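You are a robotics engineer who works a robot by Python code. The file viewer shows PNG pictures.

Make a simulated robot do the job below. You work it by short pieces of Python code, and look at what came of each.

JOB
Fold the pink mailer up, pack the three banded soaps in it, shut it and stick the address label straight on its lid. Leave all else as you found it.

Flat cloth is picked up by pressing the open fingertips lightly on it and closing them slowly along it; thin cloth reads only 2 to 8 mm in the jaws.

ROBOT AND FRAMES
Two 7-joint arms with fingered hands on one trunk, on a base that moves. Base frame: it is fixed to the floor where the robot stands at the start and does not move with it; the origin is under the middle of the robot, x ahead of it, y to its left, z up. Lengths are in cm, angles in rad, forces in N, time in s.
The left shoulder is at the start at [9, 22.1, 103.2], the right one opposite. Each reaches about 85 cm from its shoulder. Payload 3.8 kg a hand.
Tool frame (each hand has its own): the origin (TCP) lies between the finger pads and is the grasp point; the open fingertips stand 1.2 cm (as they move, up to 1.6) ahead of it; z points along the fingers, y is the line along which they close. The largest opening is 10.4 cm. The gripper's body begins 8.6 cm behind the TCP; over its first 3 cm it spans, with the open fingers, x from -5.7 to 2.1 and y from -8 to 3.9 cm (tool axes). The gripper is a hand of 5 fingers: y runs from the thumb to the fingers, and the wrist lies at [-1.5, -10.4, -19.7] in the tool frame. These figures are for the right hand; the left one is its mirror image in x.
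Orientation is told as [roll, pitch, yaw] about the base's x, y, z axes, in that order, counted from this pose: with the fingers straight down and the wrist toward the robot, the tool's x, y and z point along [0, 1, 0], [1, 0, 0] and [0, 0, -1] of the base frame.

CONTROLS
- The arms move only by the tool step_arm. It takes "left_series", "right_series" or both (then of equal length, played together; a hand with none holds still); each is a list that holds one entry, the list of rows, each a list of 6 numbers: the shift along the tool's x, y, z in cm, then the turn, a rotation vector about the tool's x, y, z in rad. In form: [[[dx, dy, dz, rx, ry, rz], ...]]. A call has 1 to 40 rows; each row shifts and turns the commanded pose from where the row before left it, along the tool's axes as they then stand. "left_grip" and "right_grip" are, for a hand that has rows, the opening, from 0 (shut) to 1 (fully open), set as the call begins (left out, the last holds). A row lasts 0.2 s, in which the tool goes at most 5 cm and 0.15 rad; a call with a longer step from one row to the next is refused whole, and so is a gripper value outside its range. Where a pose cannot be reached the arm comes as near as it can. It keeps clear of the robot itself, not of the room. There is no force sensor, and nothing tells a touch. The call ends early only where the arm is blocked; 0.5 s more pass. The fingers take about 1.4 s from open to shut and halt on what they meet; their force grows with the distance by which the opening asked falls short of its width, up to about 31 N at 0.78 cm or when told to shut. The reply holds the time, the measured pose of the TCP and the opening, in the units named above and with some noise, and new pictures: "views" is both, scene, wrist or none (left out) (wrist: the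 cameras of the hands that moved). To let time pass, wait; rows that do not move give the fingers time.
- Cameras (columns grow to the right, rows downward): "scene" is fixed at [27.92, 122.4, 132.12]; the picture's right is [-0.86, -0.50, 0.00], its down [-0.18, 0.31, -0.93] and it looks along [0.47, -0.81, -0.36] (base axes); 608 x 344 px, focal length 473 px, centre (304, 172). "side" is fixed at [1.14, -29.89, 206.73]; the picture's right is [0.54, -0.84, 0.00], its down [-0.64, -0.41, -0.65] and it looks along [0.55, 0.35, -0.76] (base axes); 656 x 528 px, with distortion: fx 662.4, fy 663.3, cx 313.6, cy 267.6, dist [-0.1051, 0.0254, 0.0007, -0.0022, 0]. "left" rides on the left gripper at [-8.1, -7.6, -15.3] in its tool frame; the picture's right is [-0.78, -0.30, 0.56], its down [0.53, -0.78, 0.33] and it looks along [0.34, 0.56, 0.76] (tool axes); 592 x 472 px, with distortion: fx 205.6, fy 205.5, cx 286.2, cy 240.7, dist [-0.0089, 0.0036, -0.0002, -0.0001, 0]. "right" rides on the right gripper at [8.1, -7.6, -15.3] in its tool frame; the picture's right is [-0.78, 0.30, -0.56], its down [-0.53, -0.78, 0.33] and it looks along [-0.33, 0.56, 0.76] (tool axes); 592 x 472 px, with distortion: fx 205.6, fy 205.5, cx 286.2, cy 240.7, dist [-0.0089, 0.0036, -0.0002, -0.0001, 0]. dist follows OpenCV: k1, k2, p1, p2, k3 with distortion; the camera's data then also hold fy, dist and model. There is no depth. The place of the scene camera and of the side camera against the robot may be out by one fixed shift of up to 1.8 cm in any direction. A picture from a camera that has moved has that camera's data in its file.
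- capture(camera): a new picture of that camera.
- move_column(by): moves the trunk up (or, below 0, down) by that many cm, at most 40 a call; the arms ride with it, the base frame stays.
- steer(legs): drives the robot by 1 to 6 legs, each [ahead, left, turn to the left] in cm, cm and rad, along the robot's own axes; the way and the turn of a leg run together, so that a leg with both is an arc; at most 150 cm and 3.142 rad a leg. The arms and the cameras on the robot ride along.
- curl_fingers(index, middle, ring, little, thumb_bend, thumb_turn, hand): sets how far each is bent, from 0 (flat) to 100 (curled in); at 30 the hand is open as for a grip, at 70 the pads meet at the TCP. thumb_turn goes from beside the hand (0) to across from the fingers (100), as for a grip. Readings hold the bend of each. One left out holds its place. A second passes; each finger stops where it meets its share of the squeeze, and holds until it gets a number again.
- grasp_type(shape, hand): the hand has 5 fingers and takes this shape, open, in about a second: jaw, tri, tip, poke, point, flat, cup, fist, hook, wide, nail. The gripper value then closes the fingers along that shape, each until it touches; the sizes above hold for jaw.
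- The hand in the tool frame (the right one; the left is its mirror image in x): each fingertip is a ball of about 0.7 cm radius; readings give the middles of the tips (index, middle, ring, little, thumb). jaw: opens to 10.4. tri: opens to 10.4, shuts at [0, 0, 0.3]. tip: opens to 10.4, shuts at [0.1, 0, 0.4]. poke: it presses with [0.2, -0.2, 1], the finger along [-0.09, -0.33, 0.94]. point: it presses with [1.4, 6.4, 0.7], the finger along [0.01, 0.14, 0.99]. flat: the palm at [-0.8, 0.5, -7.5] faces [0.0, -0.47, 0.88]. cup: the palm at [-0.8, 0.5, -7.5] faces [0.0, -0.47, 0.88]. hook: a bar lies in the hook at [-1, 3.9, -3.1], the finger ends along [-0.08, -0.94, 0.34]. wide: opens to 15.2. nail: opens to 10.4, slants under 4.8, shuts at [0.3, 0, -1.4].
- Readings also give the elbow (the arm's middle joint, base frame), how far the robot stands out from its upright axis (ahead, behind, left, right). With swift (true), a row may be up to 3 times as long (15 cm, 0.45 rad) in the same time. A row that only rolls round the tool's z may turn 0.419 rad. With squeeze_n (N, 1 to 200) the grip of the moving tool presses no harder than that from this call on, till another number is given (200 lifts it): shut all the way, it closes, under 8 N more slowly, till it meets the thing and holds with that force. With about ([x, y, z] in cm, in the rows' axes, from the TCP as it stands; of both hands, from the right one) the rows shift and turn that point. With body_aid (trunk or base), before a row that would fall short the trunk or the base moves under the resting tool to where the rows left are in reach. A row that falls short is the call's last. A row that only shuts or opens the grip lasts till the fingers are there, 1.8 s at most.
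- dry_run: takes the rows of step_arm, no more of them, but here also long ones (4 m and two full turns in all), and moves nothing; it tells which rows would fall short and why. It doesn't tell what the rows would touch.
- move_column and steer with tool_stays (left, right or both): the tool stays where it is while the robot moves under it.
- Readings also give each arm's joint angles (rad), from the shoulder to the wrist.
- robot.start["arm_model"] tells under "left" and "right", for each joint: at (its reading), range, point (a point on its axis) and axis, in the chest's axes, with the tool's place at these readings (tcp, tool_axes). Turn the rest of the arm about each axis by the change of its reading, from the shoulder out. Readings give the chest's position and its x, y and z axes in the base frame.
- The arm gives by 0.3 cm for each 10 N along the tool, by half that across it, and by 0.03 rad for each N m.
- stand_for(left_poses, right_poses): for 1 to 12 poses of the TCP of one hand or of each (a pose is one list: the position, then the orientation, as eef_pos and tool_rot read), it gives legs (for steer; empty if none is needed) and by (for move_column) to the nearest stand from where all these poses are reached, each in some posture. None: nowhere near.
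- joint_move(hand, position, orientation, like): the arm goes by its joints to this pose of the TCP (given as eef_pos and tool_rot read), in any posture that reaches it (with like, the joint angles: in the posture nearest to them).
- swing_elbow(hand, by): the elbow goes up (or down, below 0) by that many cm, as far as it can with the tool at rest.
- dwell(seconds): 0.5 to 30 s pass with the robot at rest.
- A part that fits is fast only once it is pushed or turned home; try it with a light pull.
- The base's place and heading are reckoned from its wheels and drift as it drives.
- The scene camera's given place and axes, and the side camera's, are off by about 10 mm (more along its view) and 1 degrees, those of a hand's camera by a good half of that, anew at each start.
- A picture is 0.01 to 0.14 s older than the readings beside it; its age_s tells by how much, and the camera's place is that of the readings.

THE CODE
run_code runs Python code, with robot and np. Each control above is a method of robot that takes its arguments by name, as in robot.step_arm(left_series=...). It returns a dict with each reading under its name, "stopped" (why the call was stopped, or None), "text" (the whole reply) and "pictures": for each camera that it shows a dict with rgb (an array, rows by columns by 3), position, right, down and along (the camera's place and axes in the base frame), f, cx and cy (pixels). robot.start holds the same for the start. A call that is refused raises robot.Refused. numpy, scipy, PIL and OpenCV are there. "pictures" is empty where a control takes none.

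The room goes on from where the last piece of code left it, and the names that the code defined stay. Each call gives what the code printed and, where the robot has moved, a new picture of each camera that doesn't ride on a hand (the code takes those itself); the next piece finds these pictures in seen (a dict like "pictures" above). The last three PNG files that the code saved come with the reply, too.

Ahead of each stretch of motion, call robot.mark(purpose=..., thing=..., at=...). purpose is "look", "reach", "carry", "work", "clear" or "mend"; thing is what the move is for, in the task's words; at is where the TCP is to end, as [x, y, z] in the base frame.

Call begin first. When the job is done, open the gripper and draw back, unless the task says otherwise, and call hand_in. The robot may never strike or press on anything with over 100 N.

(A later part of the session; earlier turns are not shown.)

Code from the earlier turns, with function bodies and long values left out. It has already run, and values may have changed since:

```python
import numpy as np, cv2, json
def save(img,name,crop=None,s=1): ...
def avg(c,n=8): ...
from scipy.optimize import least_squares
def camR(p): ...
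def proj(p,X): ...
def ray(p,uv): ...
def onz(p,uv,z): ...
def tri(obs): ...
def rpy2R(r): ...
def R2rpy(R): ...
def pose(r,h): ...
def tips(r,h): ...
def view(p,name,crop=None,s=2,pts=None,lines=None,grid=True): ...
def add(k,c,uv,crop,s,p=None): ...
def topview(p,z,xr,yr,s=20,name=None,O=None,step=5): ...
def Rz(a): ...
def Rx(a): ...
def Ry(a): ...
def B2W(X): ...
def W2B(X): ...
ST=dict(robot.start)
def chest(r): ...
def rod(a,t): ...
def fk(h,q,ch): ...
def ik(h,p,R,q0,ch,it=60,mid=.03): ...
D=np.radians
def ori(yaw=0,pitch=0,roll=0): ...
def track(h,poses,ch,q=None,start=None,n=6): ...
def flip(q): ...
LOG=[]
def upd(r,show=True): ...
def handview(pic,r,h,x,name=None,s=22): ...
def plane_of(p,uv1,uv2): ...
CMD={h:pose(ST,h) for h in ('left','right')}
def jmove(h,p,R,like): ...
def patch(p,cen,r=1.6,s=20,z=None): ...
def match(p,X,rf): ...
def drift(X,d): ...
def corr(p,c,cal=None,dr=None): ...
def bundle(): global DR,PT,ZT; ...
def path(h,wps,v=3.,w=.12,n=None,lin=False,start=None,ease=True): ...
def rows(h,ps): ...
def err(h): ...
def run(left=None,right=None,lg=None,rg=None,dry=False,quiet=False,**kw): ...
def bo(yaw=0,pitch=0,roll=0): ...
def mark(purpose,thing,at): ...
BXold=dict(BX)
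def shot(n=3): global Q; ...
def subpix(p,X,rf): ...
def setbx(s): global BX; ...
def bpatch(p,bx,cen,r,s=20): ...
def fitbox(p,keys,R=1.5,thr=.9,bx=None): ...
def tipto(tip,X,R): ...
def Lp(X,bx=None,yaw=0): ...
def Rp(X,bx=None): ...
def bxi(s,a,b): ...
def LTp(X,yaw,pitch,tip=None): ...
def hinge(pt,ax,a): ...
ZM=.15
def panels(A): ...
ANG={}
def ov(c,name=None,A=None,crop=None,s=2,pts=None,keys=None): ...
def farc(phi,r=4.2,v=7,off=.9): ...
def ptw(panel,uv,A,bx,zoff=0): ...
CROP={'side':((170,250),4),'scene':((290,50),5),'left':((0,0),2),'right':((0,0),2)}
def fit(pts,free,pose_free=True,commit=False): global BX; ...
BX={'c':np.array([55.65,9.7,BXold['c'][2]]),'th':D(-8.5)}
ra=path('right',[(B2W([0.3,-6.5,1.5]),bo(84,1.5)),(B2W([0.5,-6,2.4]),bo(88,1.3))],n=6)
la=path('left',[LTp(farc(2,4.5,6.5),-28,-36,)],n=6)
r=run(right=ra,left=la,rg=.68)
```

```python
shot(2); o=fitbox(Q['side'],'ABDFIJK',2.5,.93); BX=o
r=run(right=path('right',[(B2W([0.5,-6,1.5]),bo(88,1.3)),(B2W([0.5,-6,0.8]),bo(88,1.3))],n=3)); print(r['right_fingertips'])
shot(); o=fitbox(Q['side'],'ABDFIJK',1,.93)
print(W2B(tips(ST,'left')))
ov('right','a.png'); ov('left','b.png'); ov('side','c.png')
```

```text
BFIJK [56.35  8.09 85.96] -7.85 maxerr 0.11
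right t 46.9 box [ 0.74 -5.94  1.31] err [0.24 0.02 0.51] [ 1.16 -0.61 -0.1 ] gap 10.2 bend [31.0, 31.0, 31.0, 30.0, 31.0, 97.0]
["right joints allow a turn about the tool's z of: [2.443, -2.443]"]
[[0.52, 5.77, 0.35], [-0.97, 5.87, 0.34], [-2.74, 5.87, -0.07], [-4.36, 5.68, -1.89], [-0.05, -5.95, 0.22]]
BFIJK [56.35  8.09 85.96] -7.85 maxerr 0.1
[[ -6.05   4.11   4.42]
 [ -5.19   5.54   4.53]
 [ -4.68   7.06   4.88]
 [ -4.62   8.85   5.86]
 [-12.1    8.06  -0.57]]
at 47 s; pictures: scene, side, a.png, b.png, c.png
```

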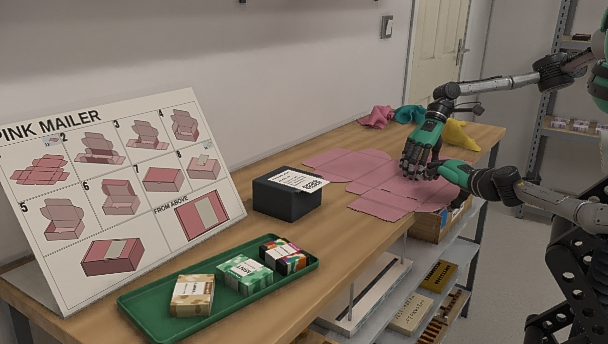

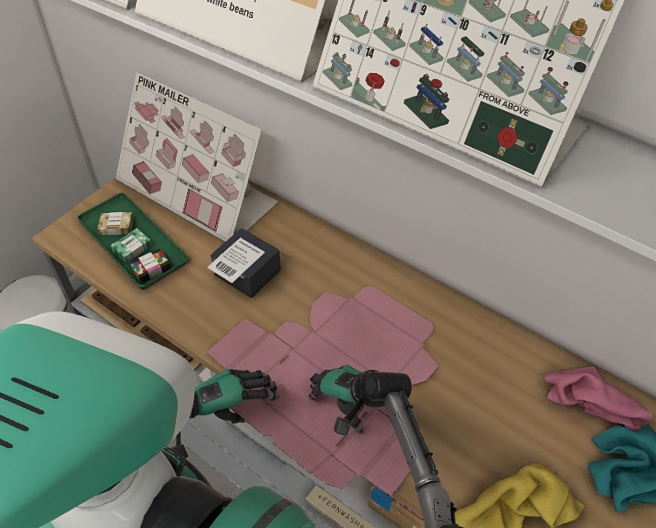

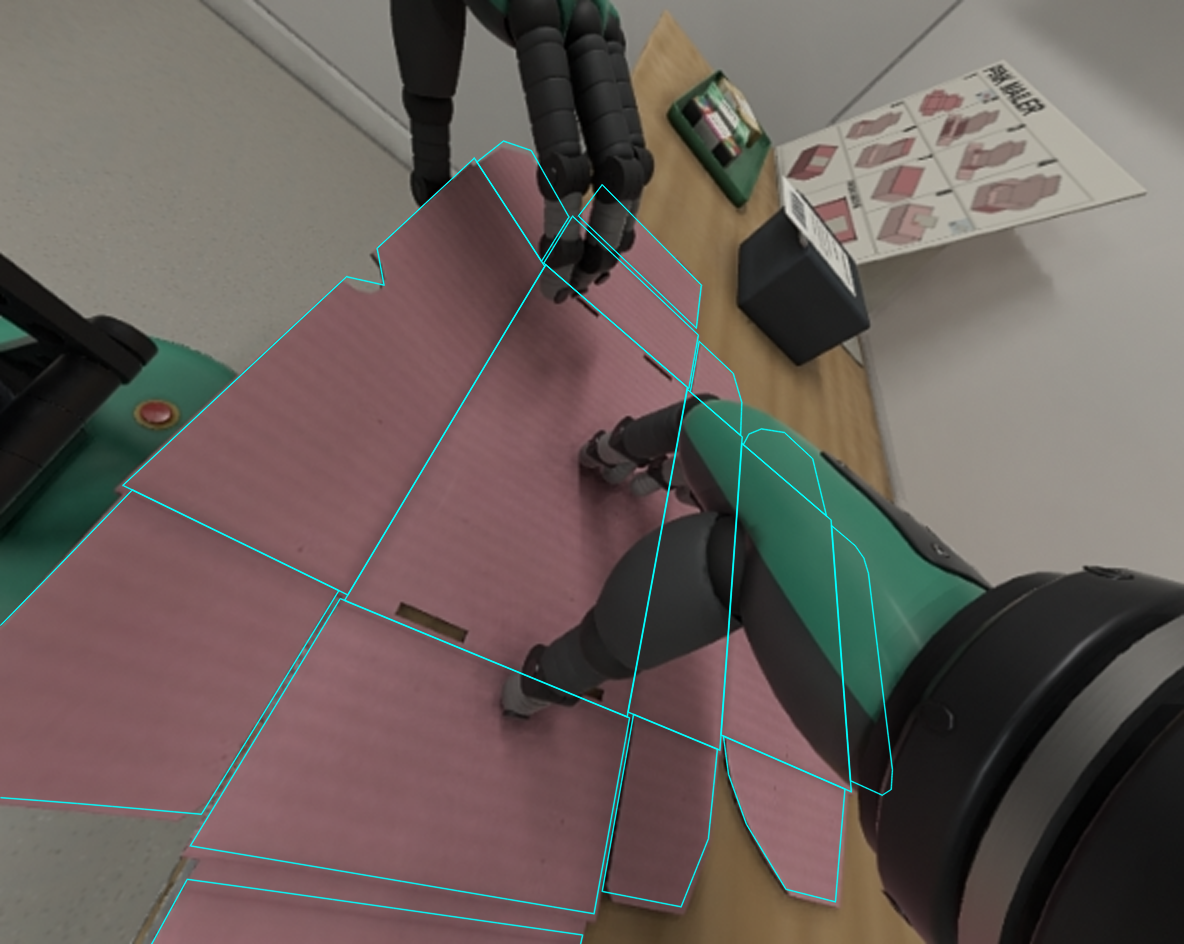

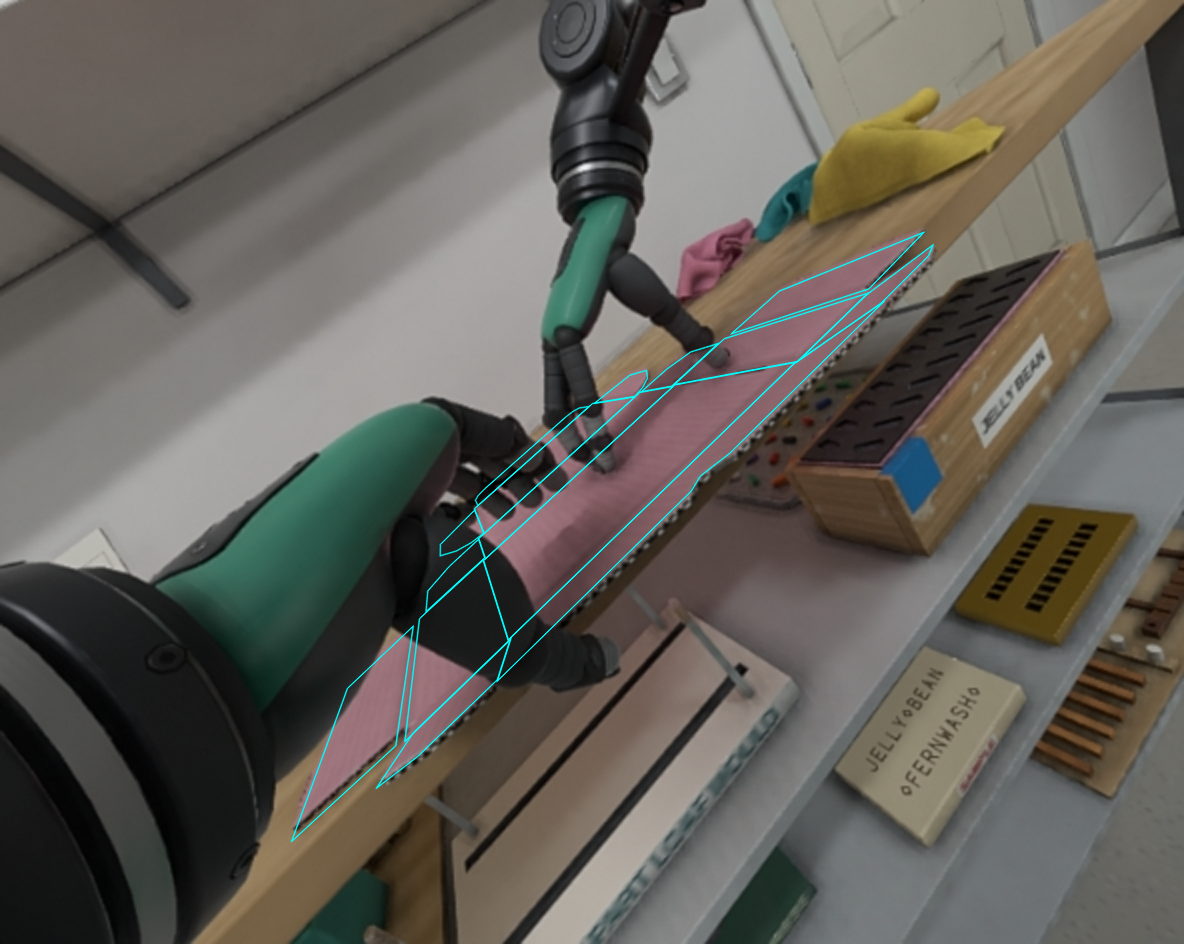

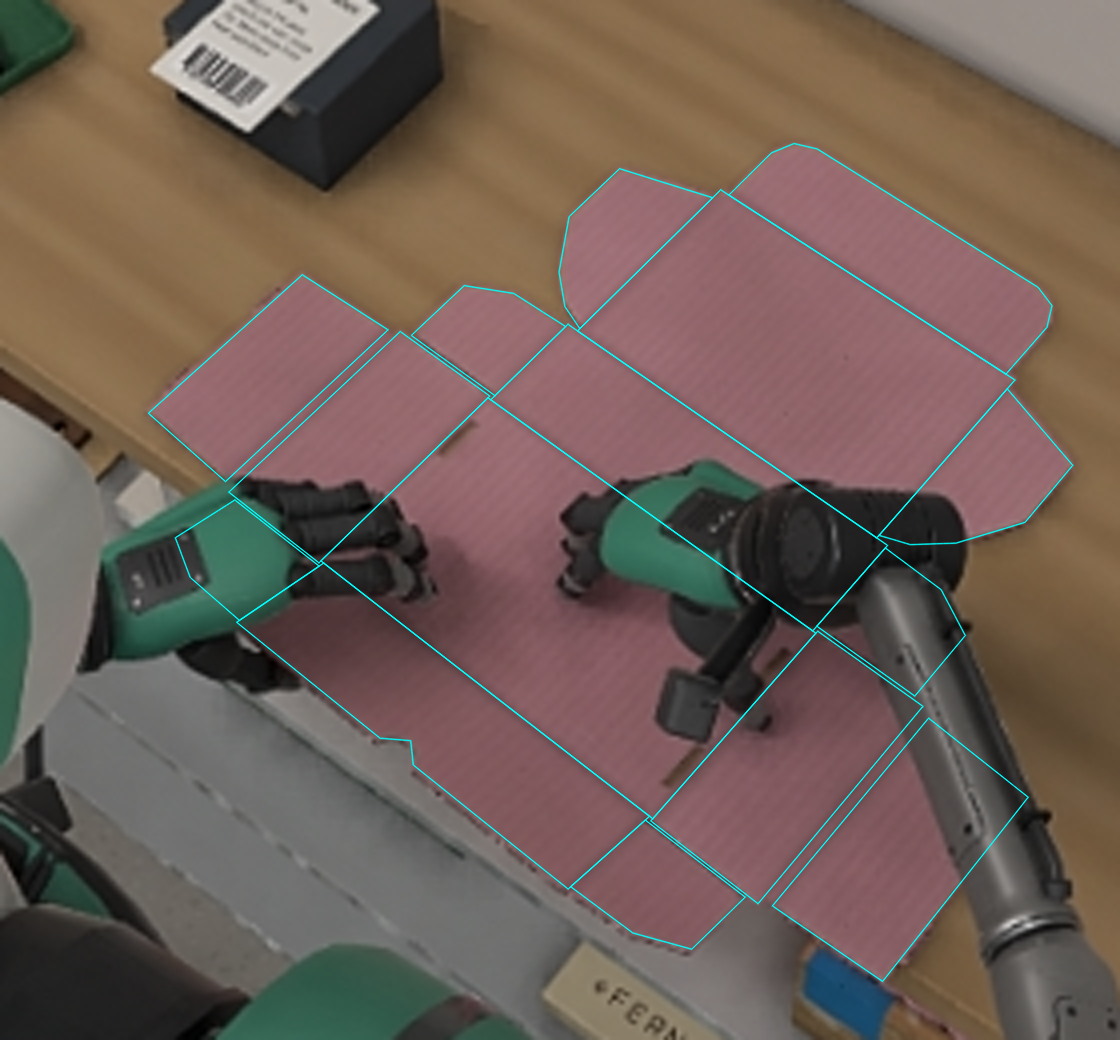

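```python
la=path('left',[LTp(farc(20,4.6),-27,-38),LTp(farc(45,4.6),-22,-35),LTp(farc(70,4.6),-16,-28),LTp(farc(95,4.6),-10,-20)],v=1.2)
ra=path('right',[(B2W([0.5,-6,0.62]),bo(88,1.3))],n=1)
mark('work','front wall of the pink mailer',LTp(farc(120,4.6),-8,-15)[0])
r=run(left=la,right=ra); print(W2B(tips(ST,'left'))[4],ST['left_fingertips'][4],ST['right_fingertips'])
shot(); ANG['f']=95; o=fitbox(Q['side'],'ABDFIJK',2,.93)
ov('right','a.png'); ov('left','b.png'); ov('scene','c.png')
```

```text
left t 49.2 box [-3.45  6.38  6.48] err [-0.34  0.15 -0.23] [ 0.1  -0.03 -0.16] gap 7.42 bend [42.0, 42.0, 42.0, 43.0, 41.0, 99.0]
right t 49.2 box [ 0.96 -5.87  1.38] err [0.47 0.06 0.76] [ 1.6  -1.04 -0.56] gap 10.46 bend [31.0, 29.0, 30.0, 30.0, 30.0, 97.0]
["left joints allow a turn about the tool's z of: [4.887, -1.571]", "right joints allow a turn about the tool's z of: [2.443, -2.443]"]
[-7.67  7.28  4.51] [0.14, -4.73, 0.37] [[0.52, 5.77, 0.35], [-1.24, 6.16, 0.36], [-2.74, 5.87, -0.07], [-4.36, 5.68, -1.89], [-0.05, -5.95, 0.22]]
FIJK [56.93  8.22 85.96] -9.8 maxerr 0.08
at 49 s; pictures: scene, side, a.png, b.png, c.png
```

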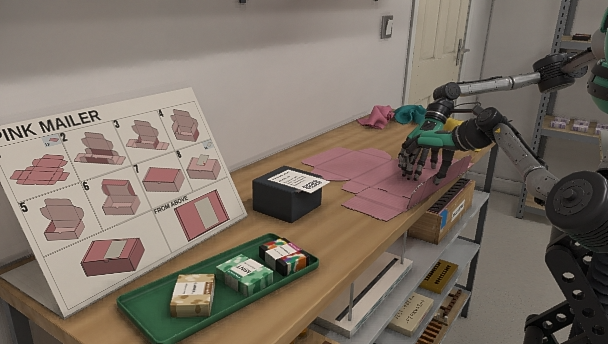

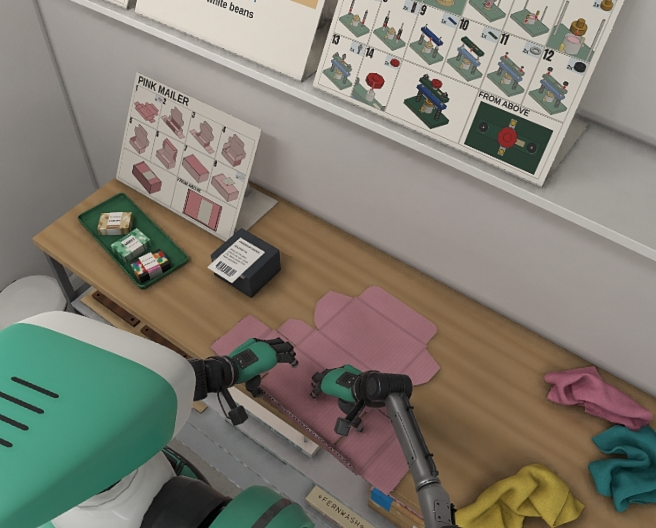

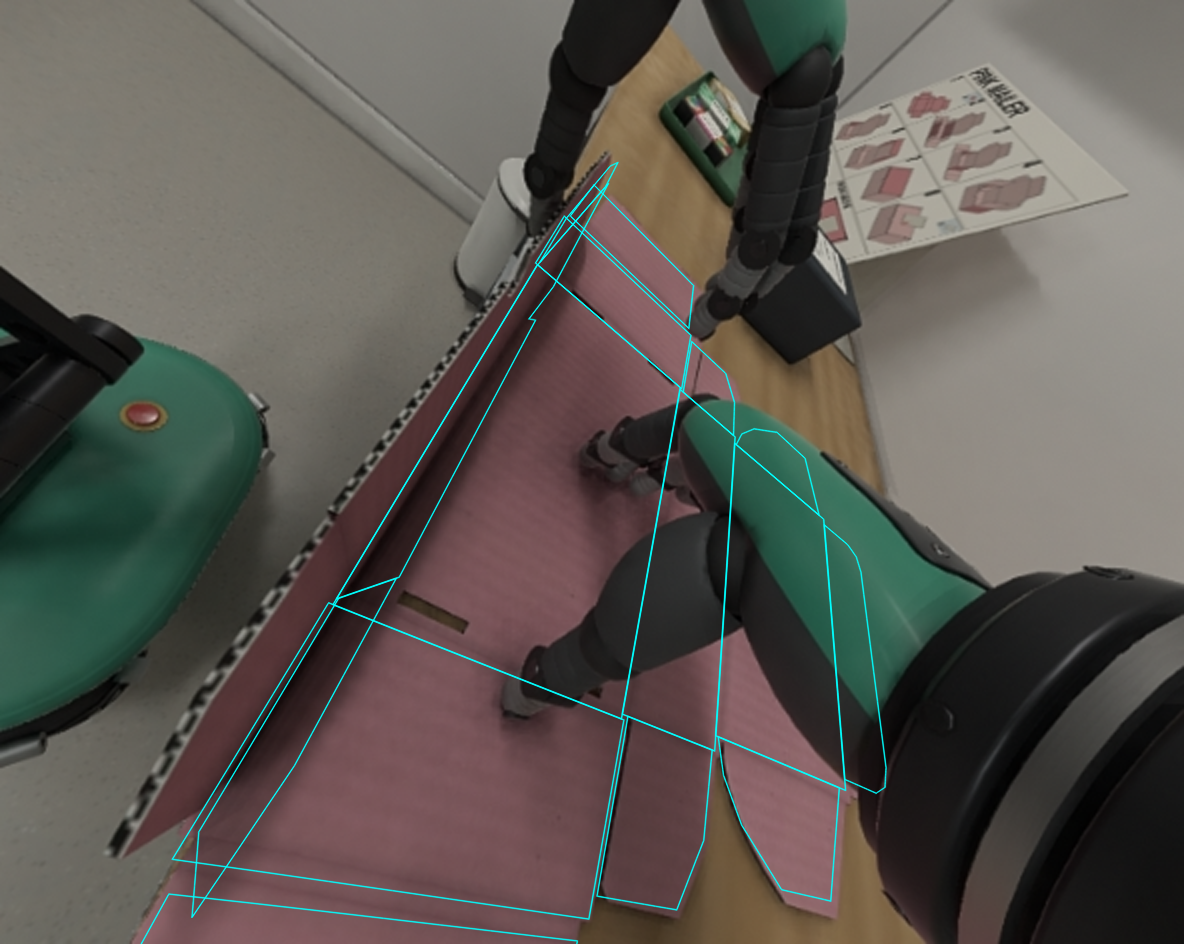

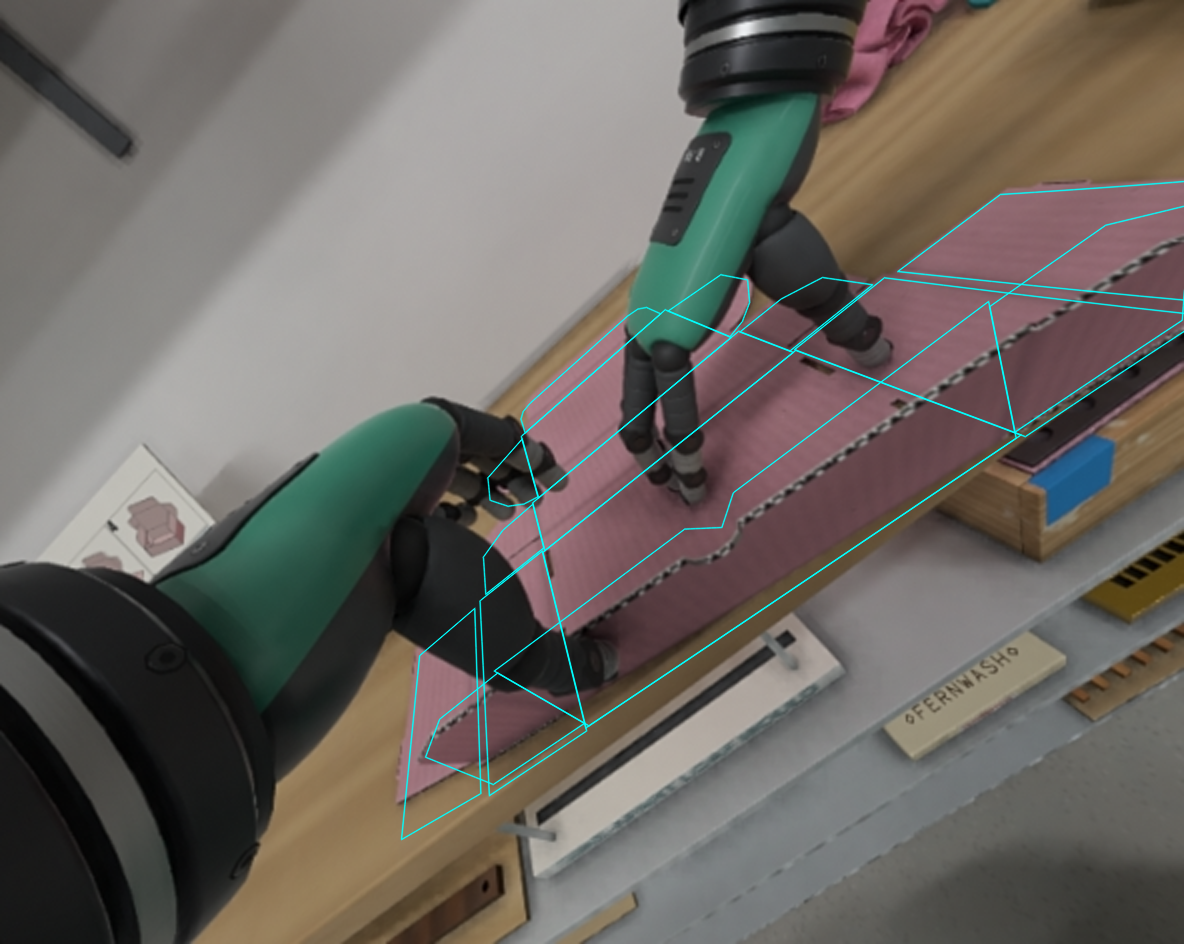

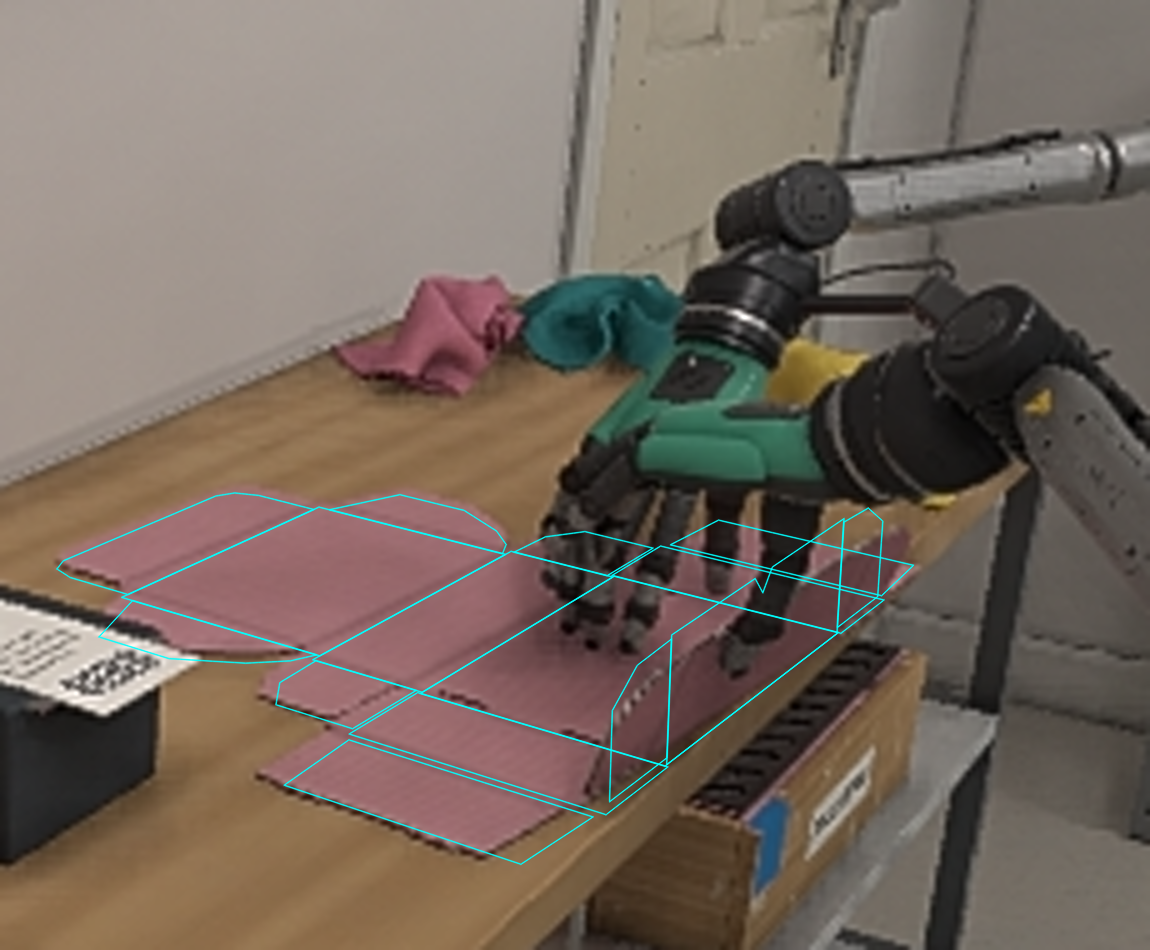

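```python
BX=o
fit([('right','floor',(-3.5,-10.67),(433,613)),('right','efR',(-11.37,-17.2),(115,853)),('right','efR',(-6.95,-17.2),(199,810)),('right','efL',(-11.37,17.2),(607,155)),('left','floor',(3.5,-10.67),(817,365)),('left','f',(-12.05,0),(712,560)),('left','iL',(-6.05,24.75),(397,802)),('scene','iL',(6.05,24.75),(256,775))],['f'],commit=True)
print(W2B(tips(ST,'left'))[4],W2B(tips(ST,'right')))
la=path('left',[LTp(farc(95,5.3,6.5),-8,-18),LTp(farc(110,5.3,6.5),-7,-16),LTp(farc(125,5.2,6.5),-6,-14)],v=.8)
r=run(left=la); print(W2B(tips(ST,'left'))[4],ST['left_fingertips'][4],ST['right_fingertips'],err('right'))
shot(); ANG['f']=120; o=fitbox(Q['side'],'ABDFIJK',2,.93); BX=o
ov('right','a.png'); ov('left','b.png'); ov('scene','c.png')
```

```text
[57.04  8.25 85.96] -10.28 {'f': np.float64(75.9)} res mm [0.8 1.3 3.2 5.4 3.1 5.5 4.8 1.4]
[-8.62  6.67  4.51] [[  0.05  -0.34   1.07]
 [  1.82   0.05   1.08]
 [  3.31  -0.25   1.53]
 [  4.91  -0.46   3.37]
 [  0.59 -12.06   1.11]]
left t 52.0 box [-0.26  6.02  6.44] err [-0.12  0.01  0.05] [ 0.07  0.24 -0.05] gap 7.1 bend [42.0, 42.0, 42.0, 43.0, 44.0, 99.0]
["left joints allow a turn about the tool's z of: [4.014, -1.571]"]
[-4.34  6.43  5.14] [-0.02, -4.29, 0.28] [[0.52, 5.77, 0.35], [-1.13, 5.91, 0.42], [-2.74, 5.87, -0.07], [-4.36, 5.68, -1.89], [-0.05, -5.95, 0.22]] (array([0.43, 0.2 , 0.84]), array([ 0.03, -0.02, -0.01]))
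FIJK [56.89  8.26 85.96] -10.03 maxerr 0.07
at 52 s; pictures: scene, side, a.png, b.png, c.png
```

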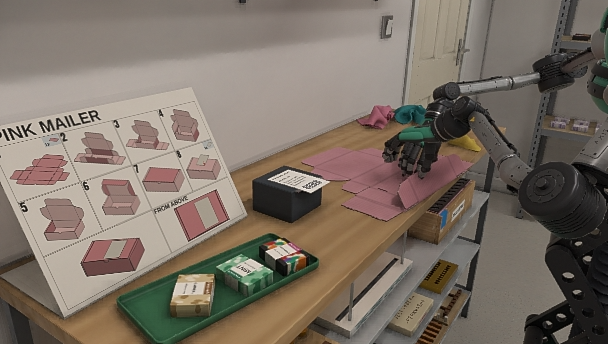

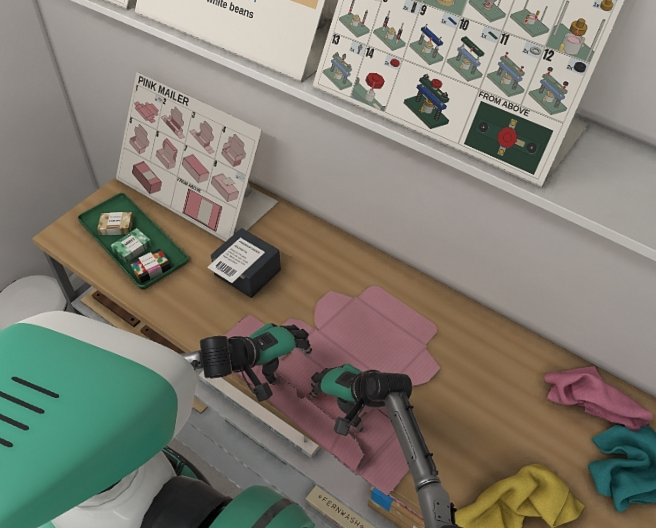

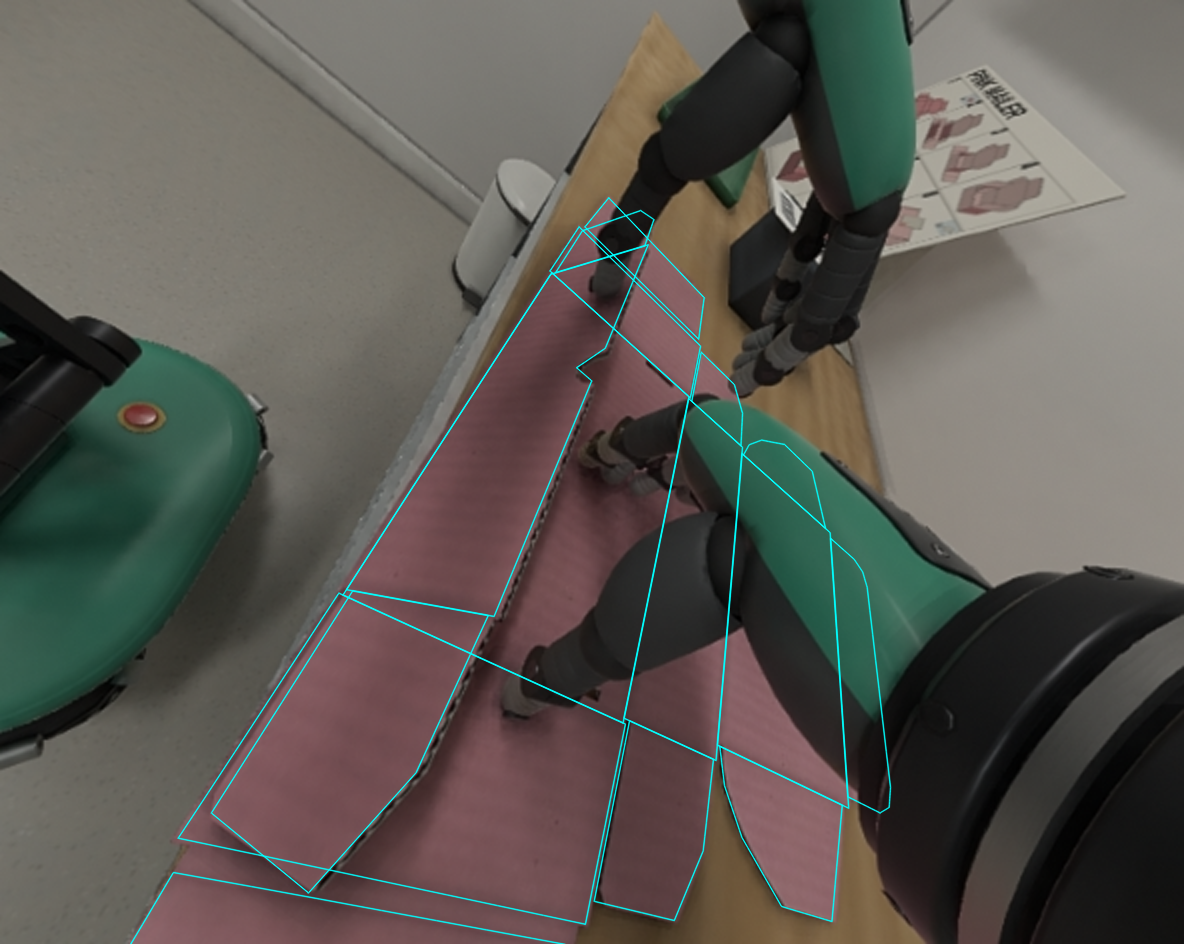

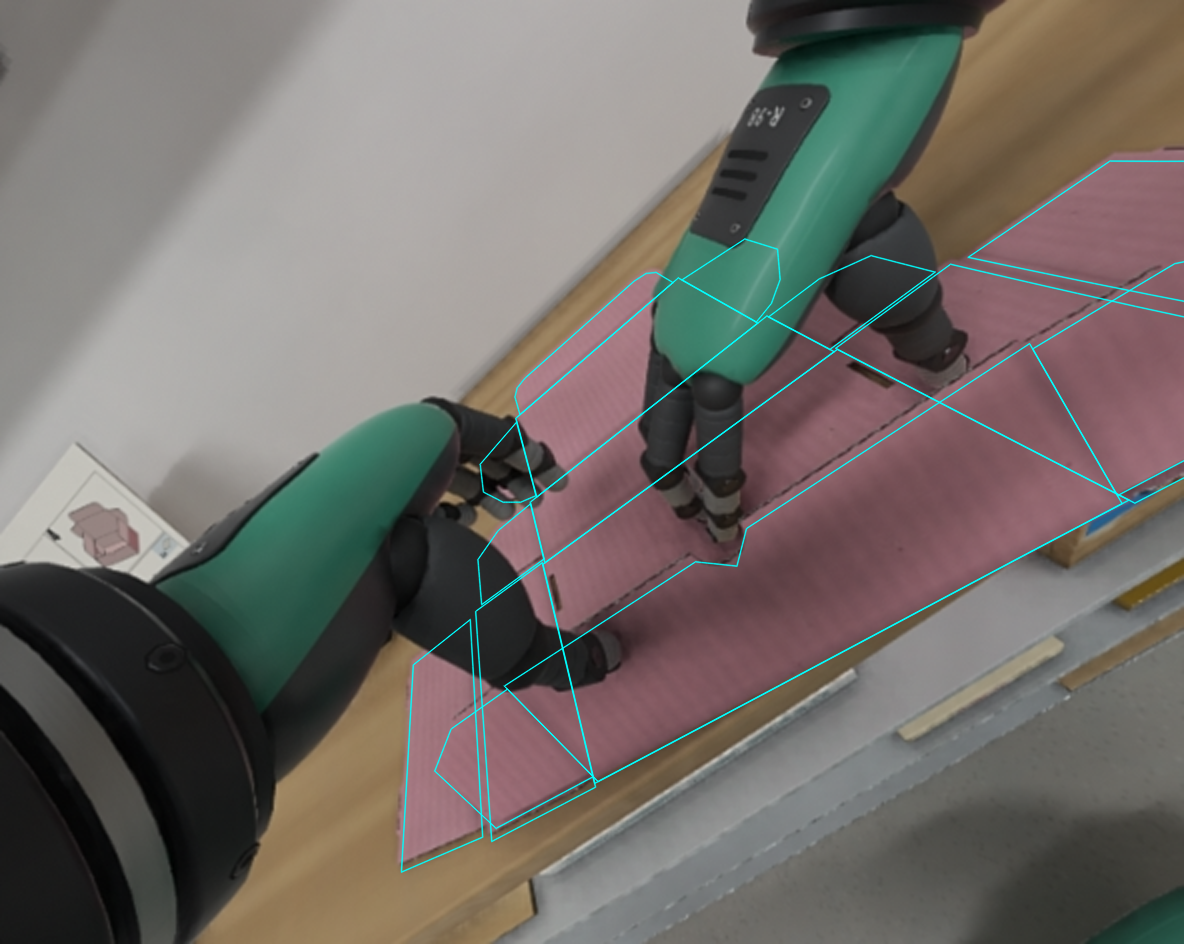

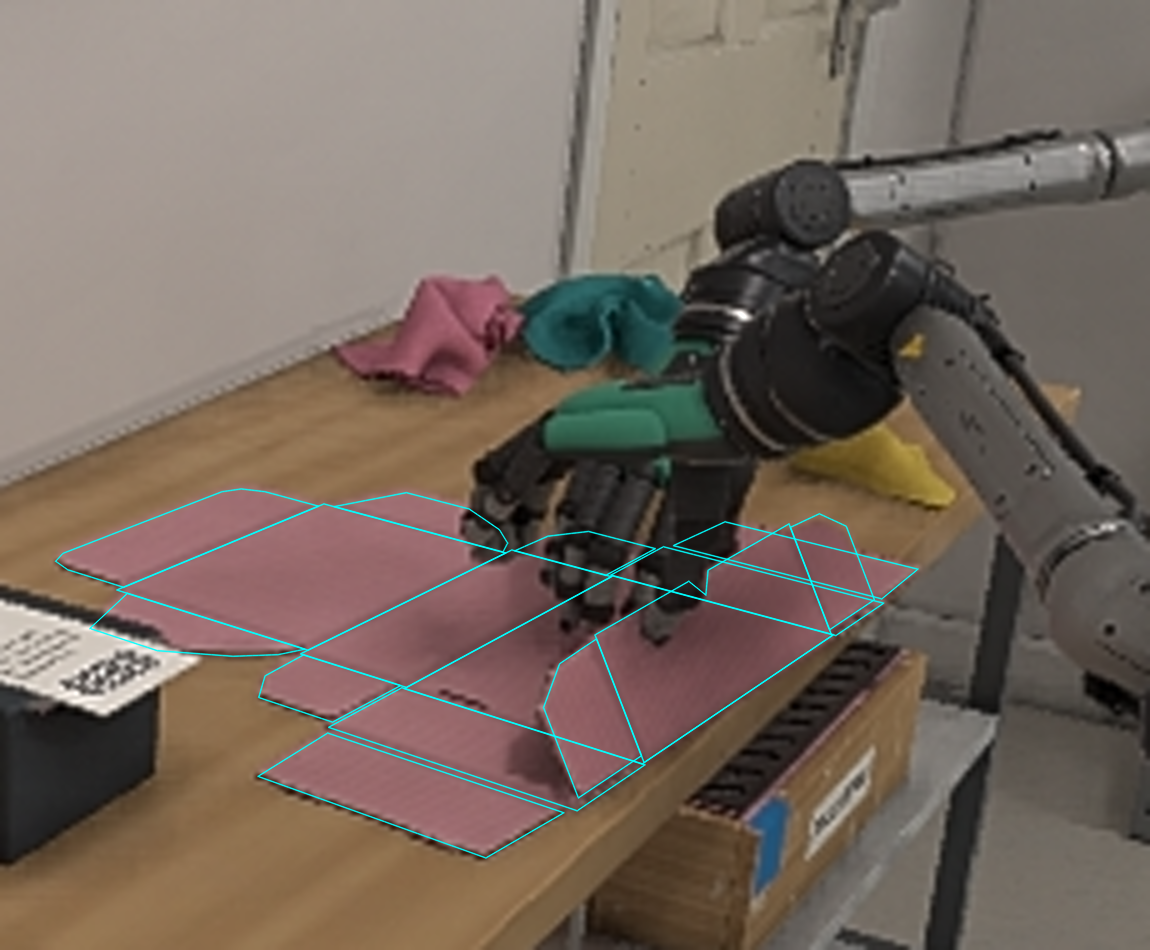

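```python
la=path('left',[LTp(farc(100,5.0,6.5),-5,-12),(B2W([-6.0,6,4.8]),bo(0,-5))],v=1.2)
mark('clear','front wall of the pink mailer',la[-1][0])
r=run(left=la); print(W2B(tips(ST,'left')),ST['left_joint angles'])
shot(); ANG['f']=90
ov('right','a.png'); ov('left','b.png'); ov('scene','c.png')
```

```text
left t 53.9 box [-6.22  6.02  4.63] err [-0.22  0.06 -0.17] [-0.01 -0.39 -0.05] gap 7.45 bend [42.0, 42.0, 42.0, 43.0, 41.0, 99.0]
["left joints allow a turn about the tool's z of: [4.189, -1.396]"]
[[ -1.83   5.44   4.55]
 [ -1.72   7.1    4.61]
 [ -1.78   8.68   5.05]
 [ -1.98  10.28   6.3 ]
 [-10.48   6.01   3.93]] [0.311, 0.574, -0.871, 2.164, 0.042, -1.351, 0.86]
at 54 s; pictures: scene, side, a.png, b.png, c.png
```

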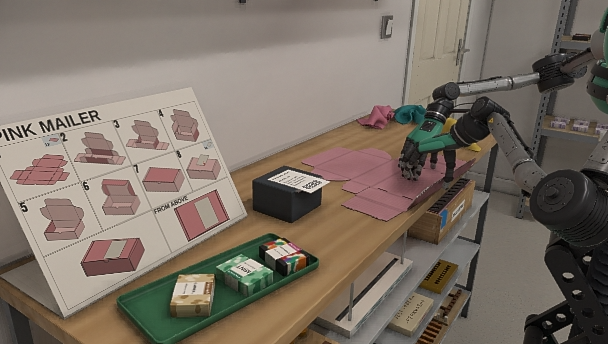

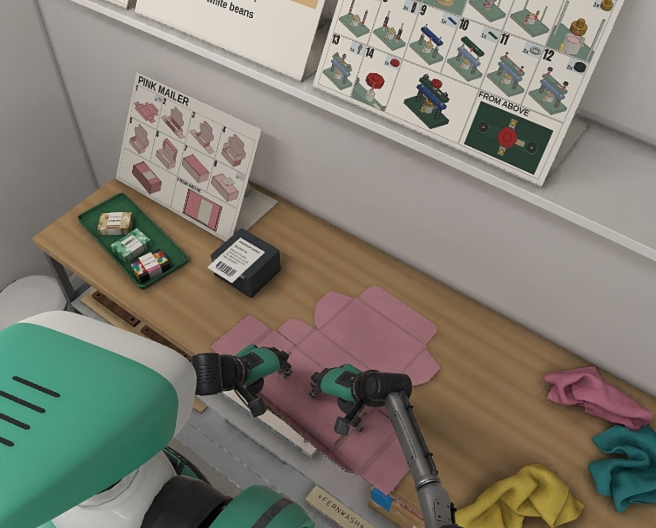

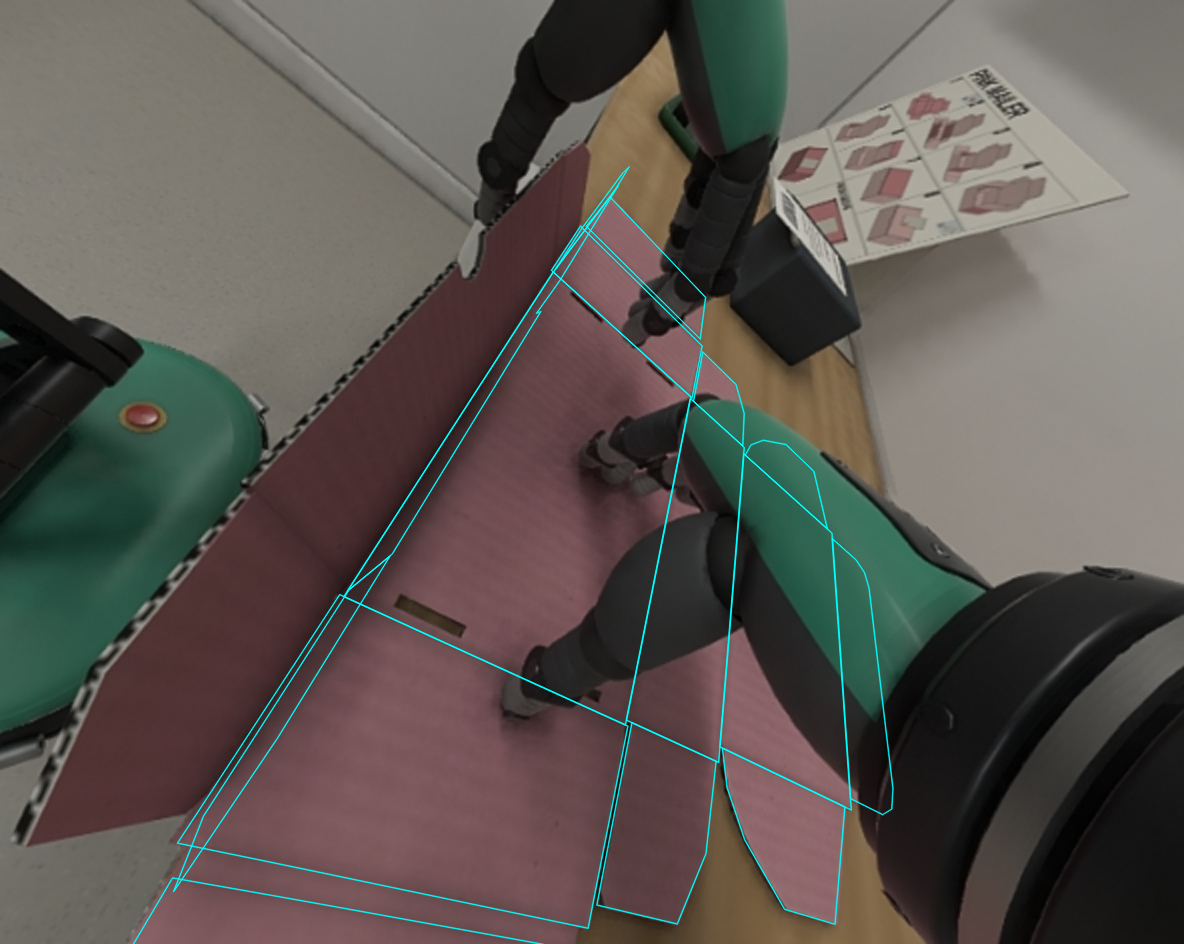

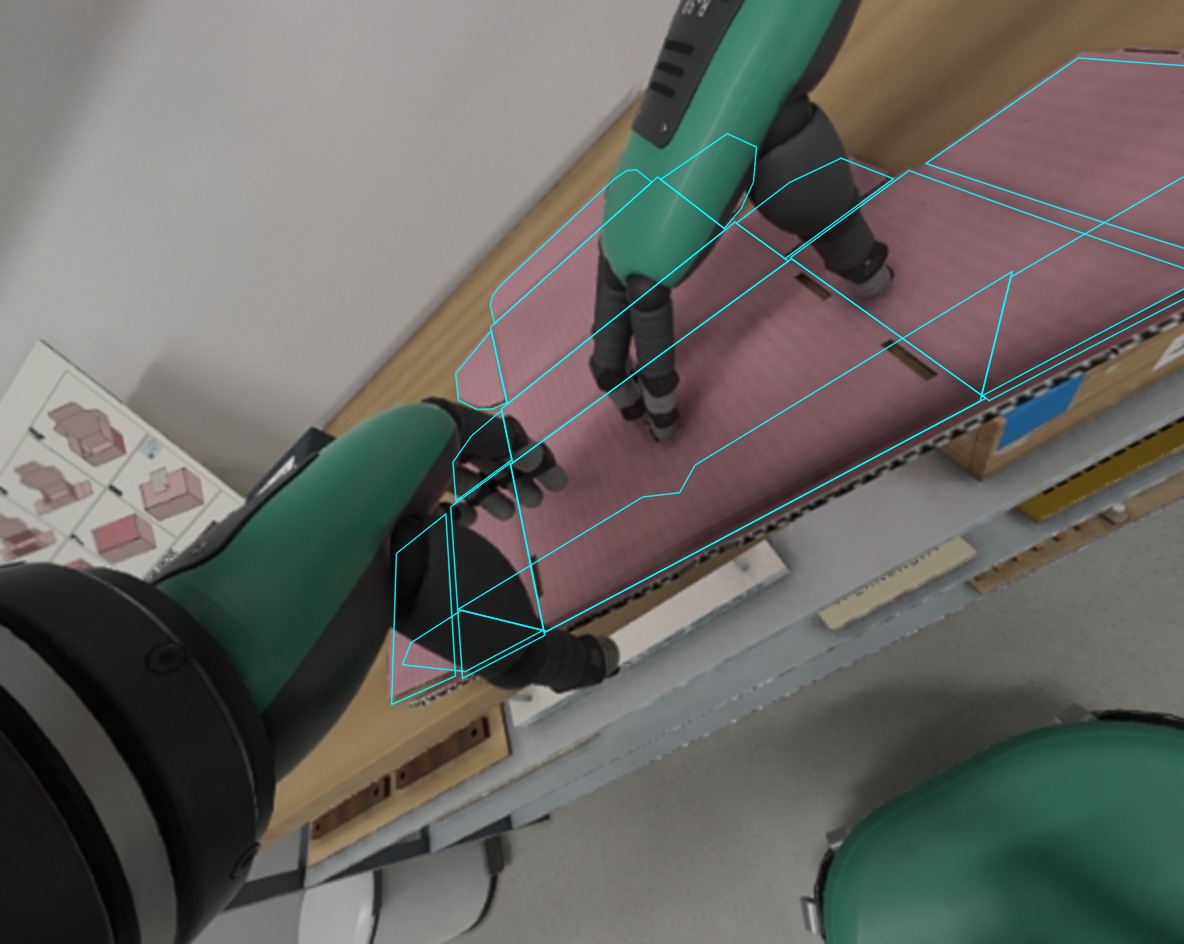

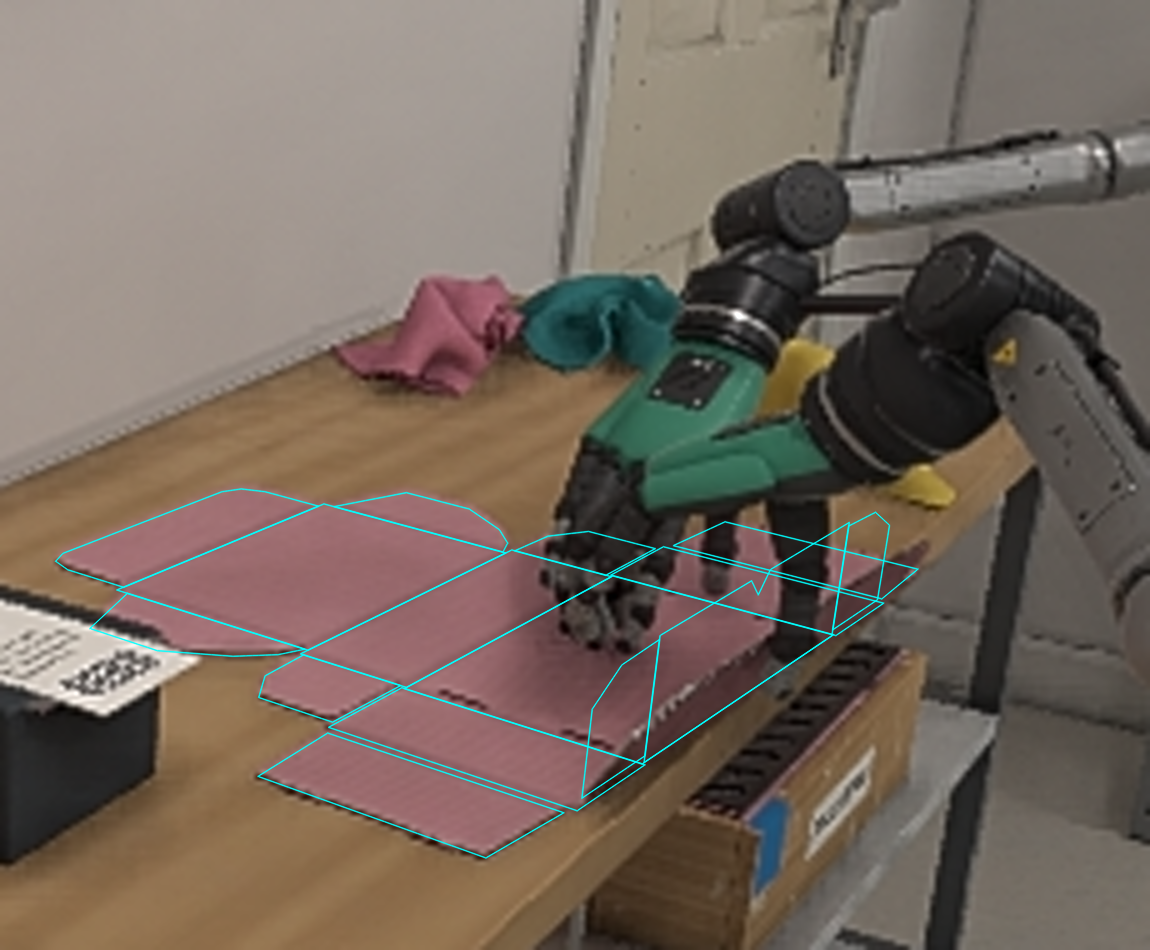

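```python
fit([('right','floor',(-3.5,-10.67),(430,616)),('right','efR',(-11.37,-17.2),(22,843)),('right','f',(-13.1,-11),(246,484)),('right','efL',(-11.37,17.2),(585,143)),('left','floor',(3.5,-10.67),(813,287)),('left','floor',(-3.5,-10.67),(909,360)),('scene','iL',(6.05,24.75),(256,775))],['f'],commit=True)
ra=path('right',[(B2W([0.6,-6,1.5]),bo(88,1.3)),(B2W([3.2,-6,1.5]),bo(88,1.3)),(B2W([3.2,-6,0.7]),bo(88,1.3))],n=6,lin=True)
la=[CMD['left']]*5+path('left',[LTp(farc(a,5.3,6.5),-3,-12) for a in (75,95,115,135,155,172)],v=1.2)
mark('work','front wall of the pink mailer',la[-1][0])
r=run(left=la,right=ra); print(W2B(tips(ST,'left')),ST['left_fingertips'][4])
shot(); ANG['f']=170; o=fitbox(Q['side'],'ABDFIJK',2,.93); BX=o
ov('right','a.png'); ov('left','b.png'); ov('scene','c.png')
```

```text
[56.84  8.39 85.96] -9.65 {'f': np.float64(59.9)} res mm [1.2 0.4 1.  4.6 2.2 1.4 1.7]
left t 57.5 box [2.29 5.89 4.51] err [-0.57 -0.28  1.42] [0.42 1.63 0.  ] gap 7.61 bend [42.0, 42.0, 42.0, 43.0, 40.0, 99.0]
right t 57.5 box [ 3.17 -5.79  1.37] err [0.   0.21 0.67] [ 1.22 -1.08 -0.53] gap 10.48 bend [31.0, 29.0, 30.0, 30.0, 30.0, 97.0]
["left joints allow a turn about the tool's z of: [3.84, -1.571]", "right joints allow a turn about the tool's z of: [2.618, -2.269]"]
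[[ 6.64  5.09  4.81]
 [ 6.83  6.74  4.88]
 [ 6.81  8.32  5.31]
 [ 6.59  9.93  6.53]
 [-2.58  6.31  3.36]] [0.17, -5.01, 0.25]
FIJK [57.2   8.38 85.96] -10.48 maxerr 0.08
at 58 s; pictures: scene, side, a.png, b.png, c.png
```

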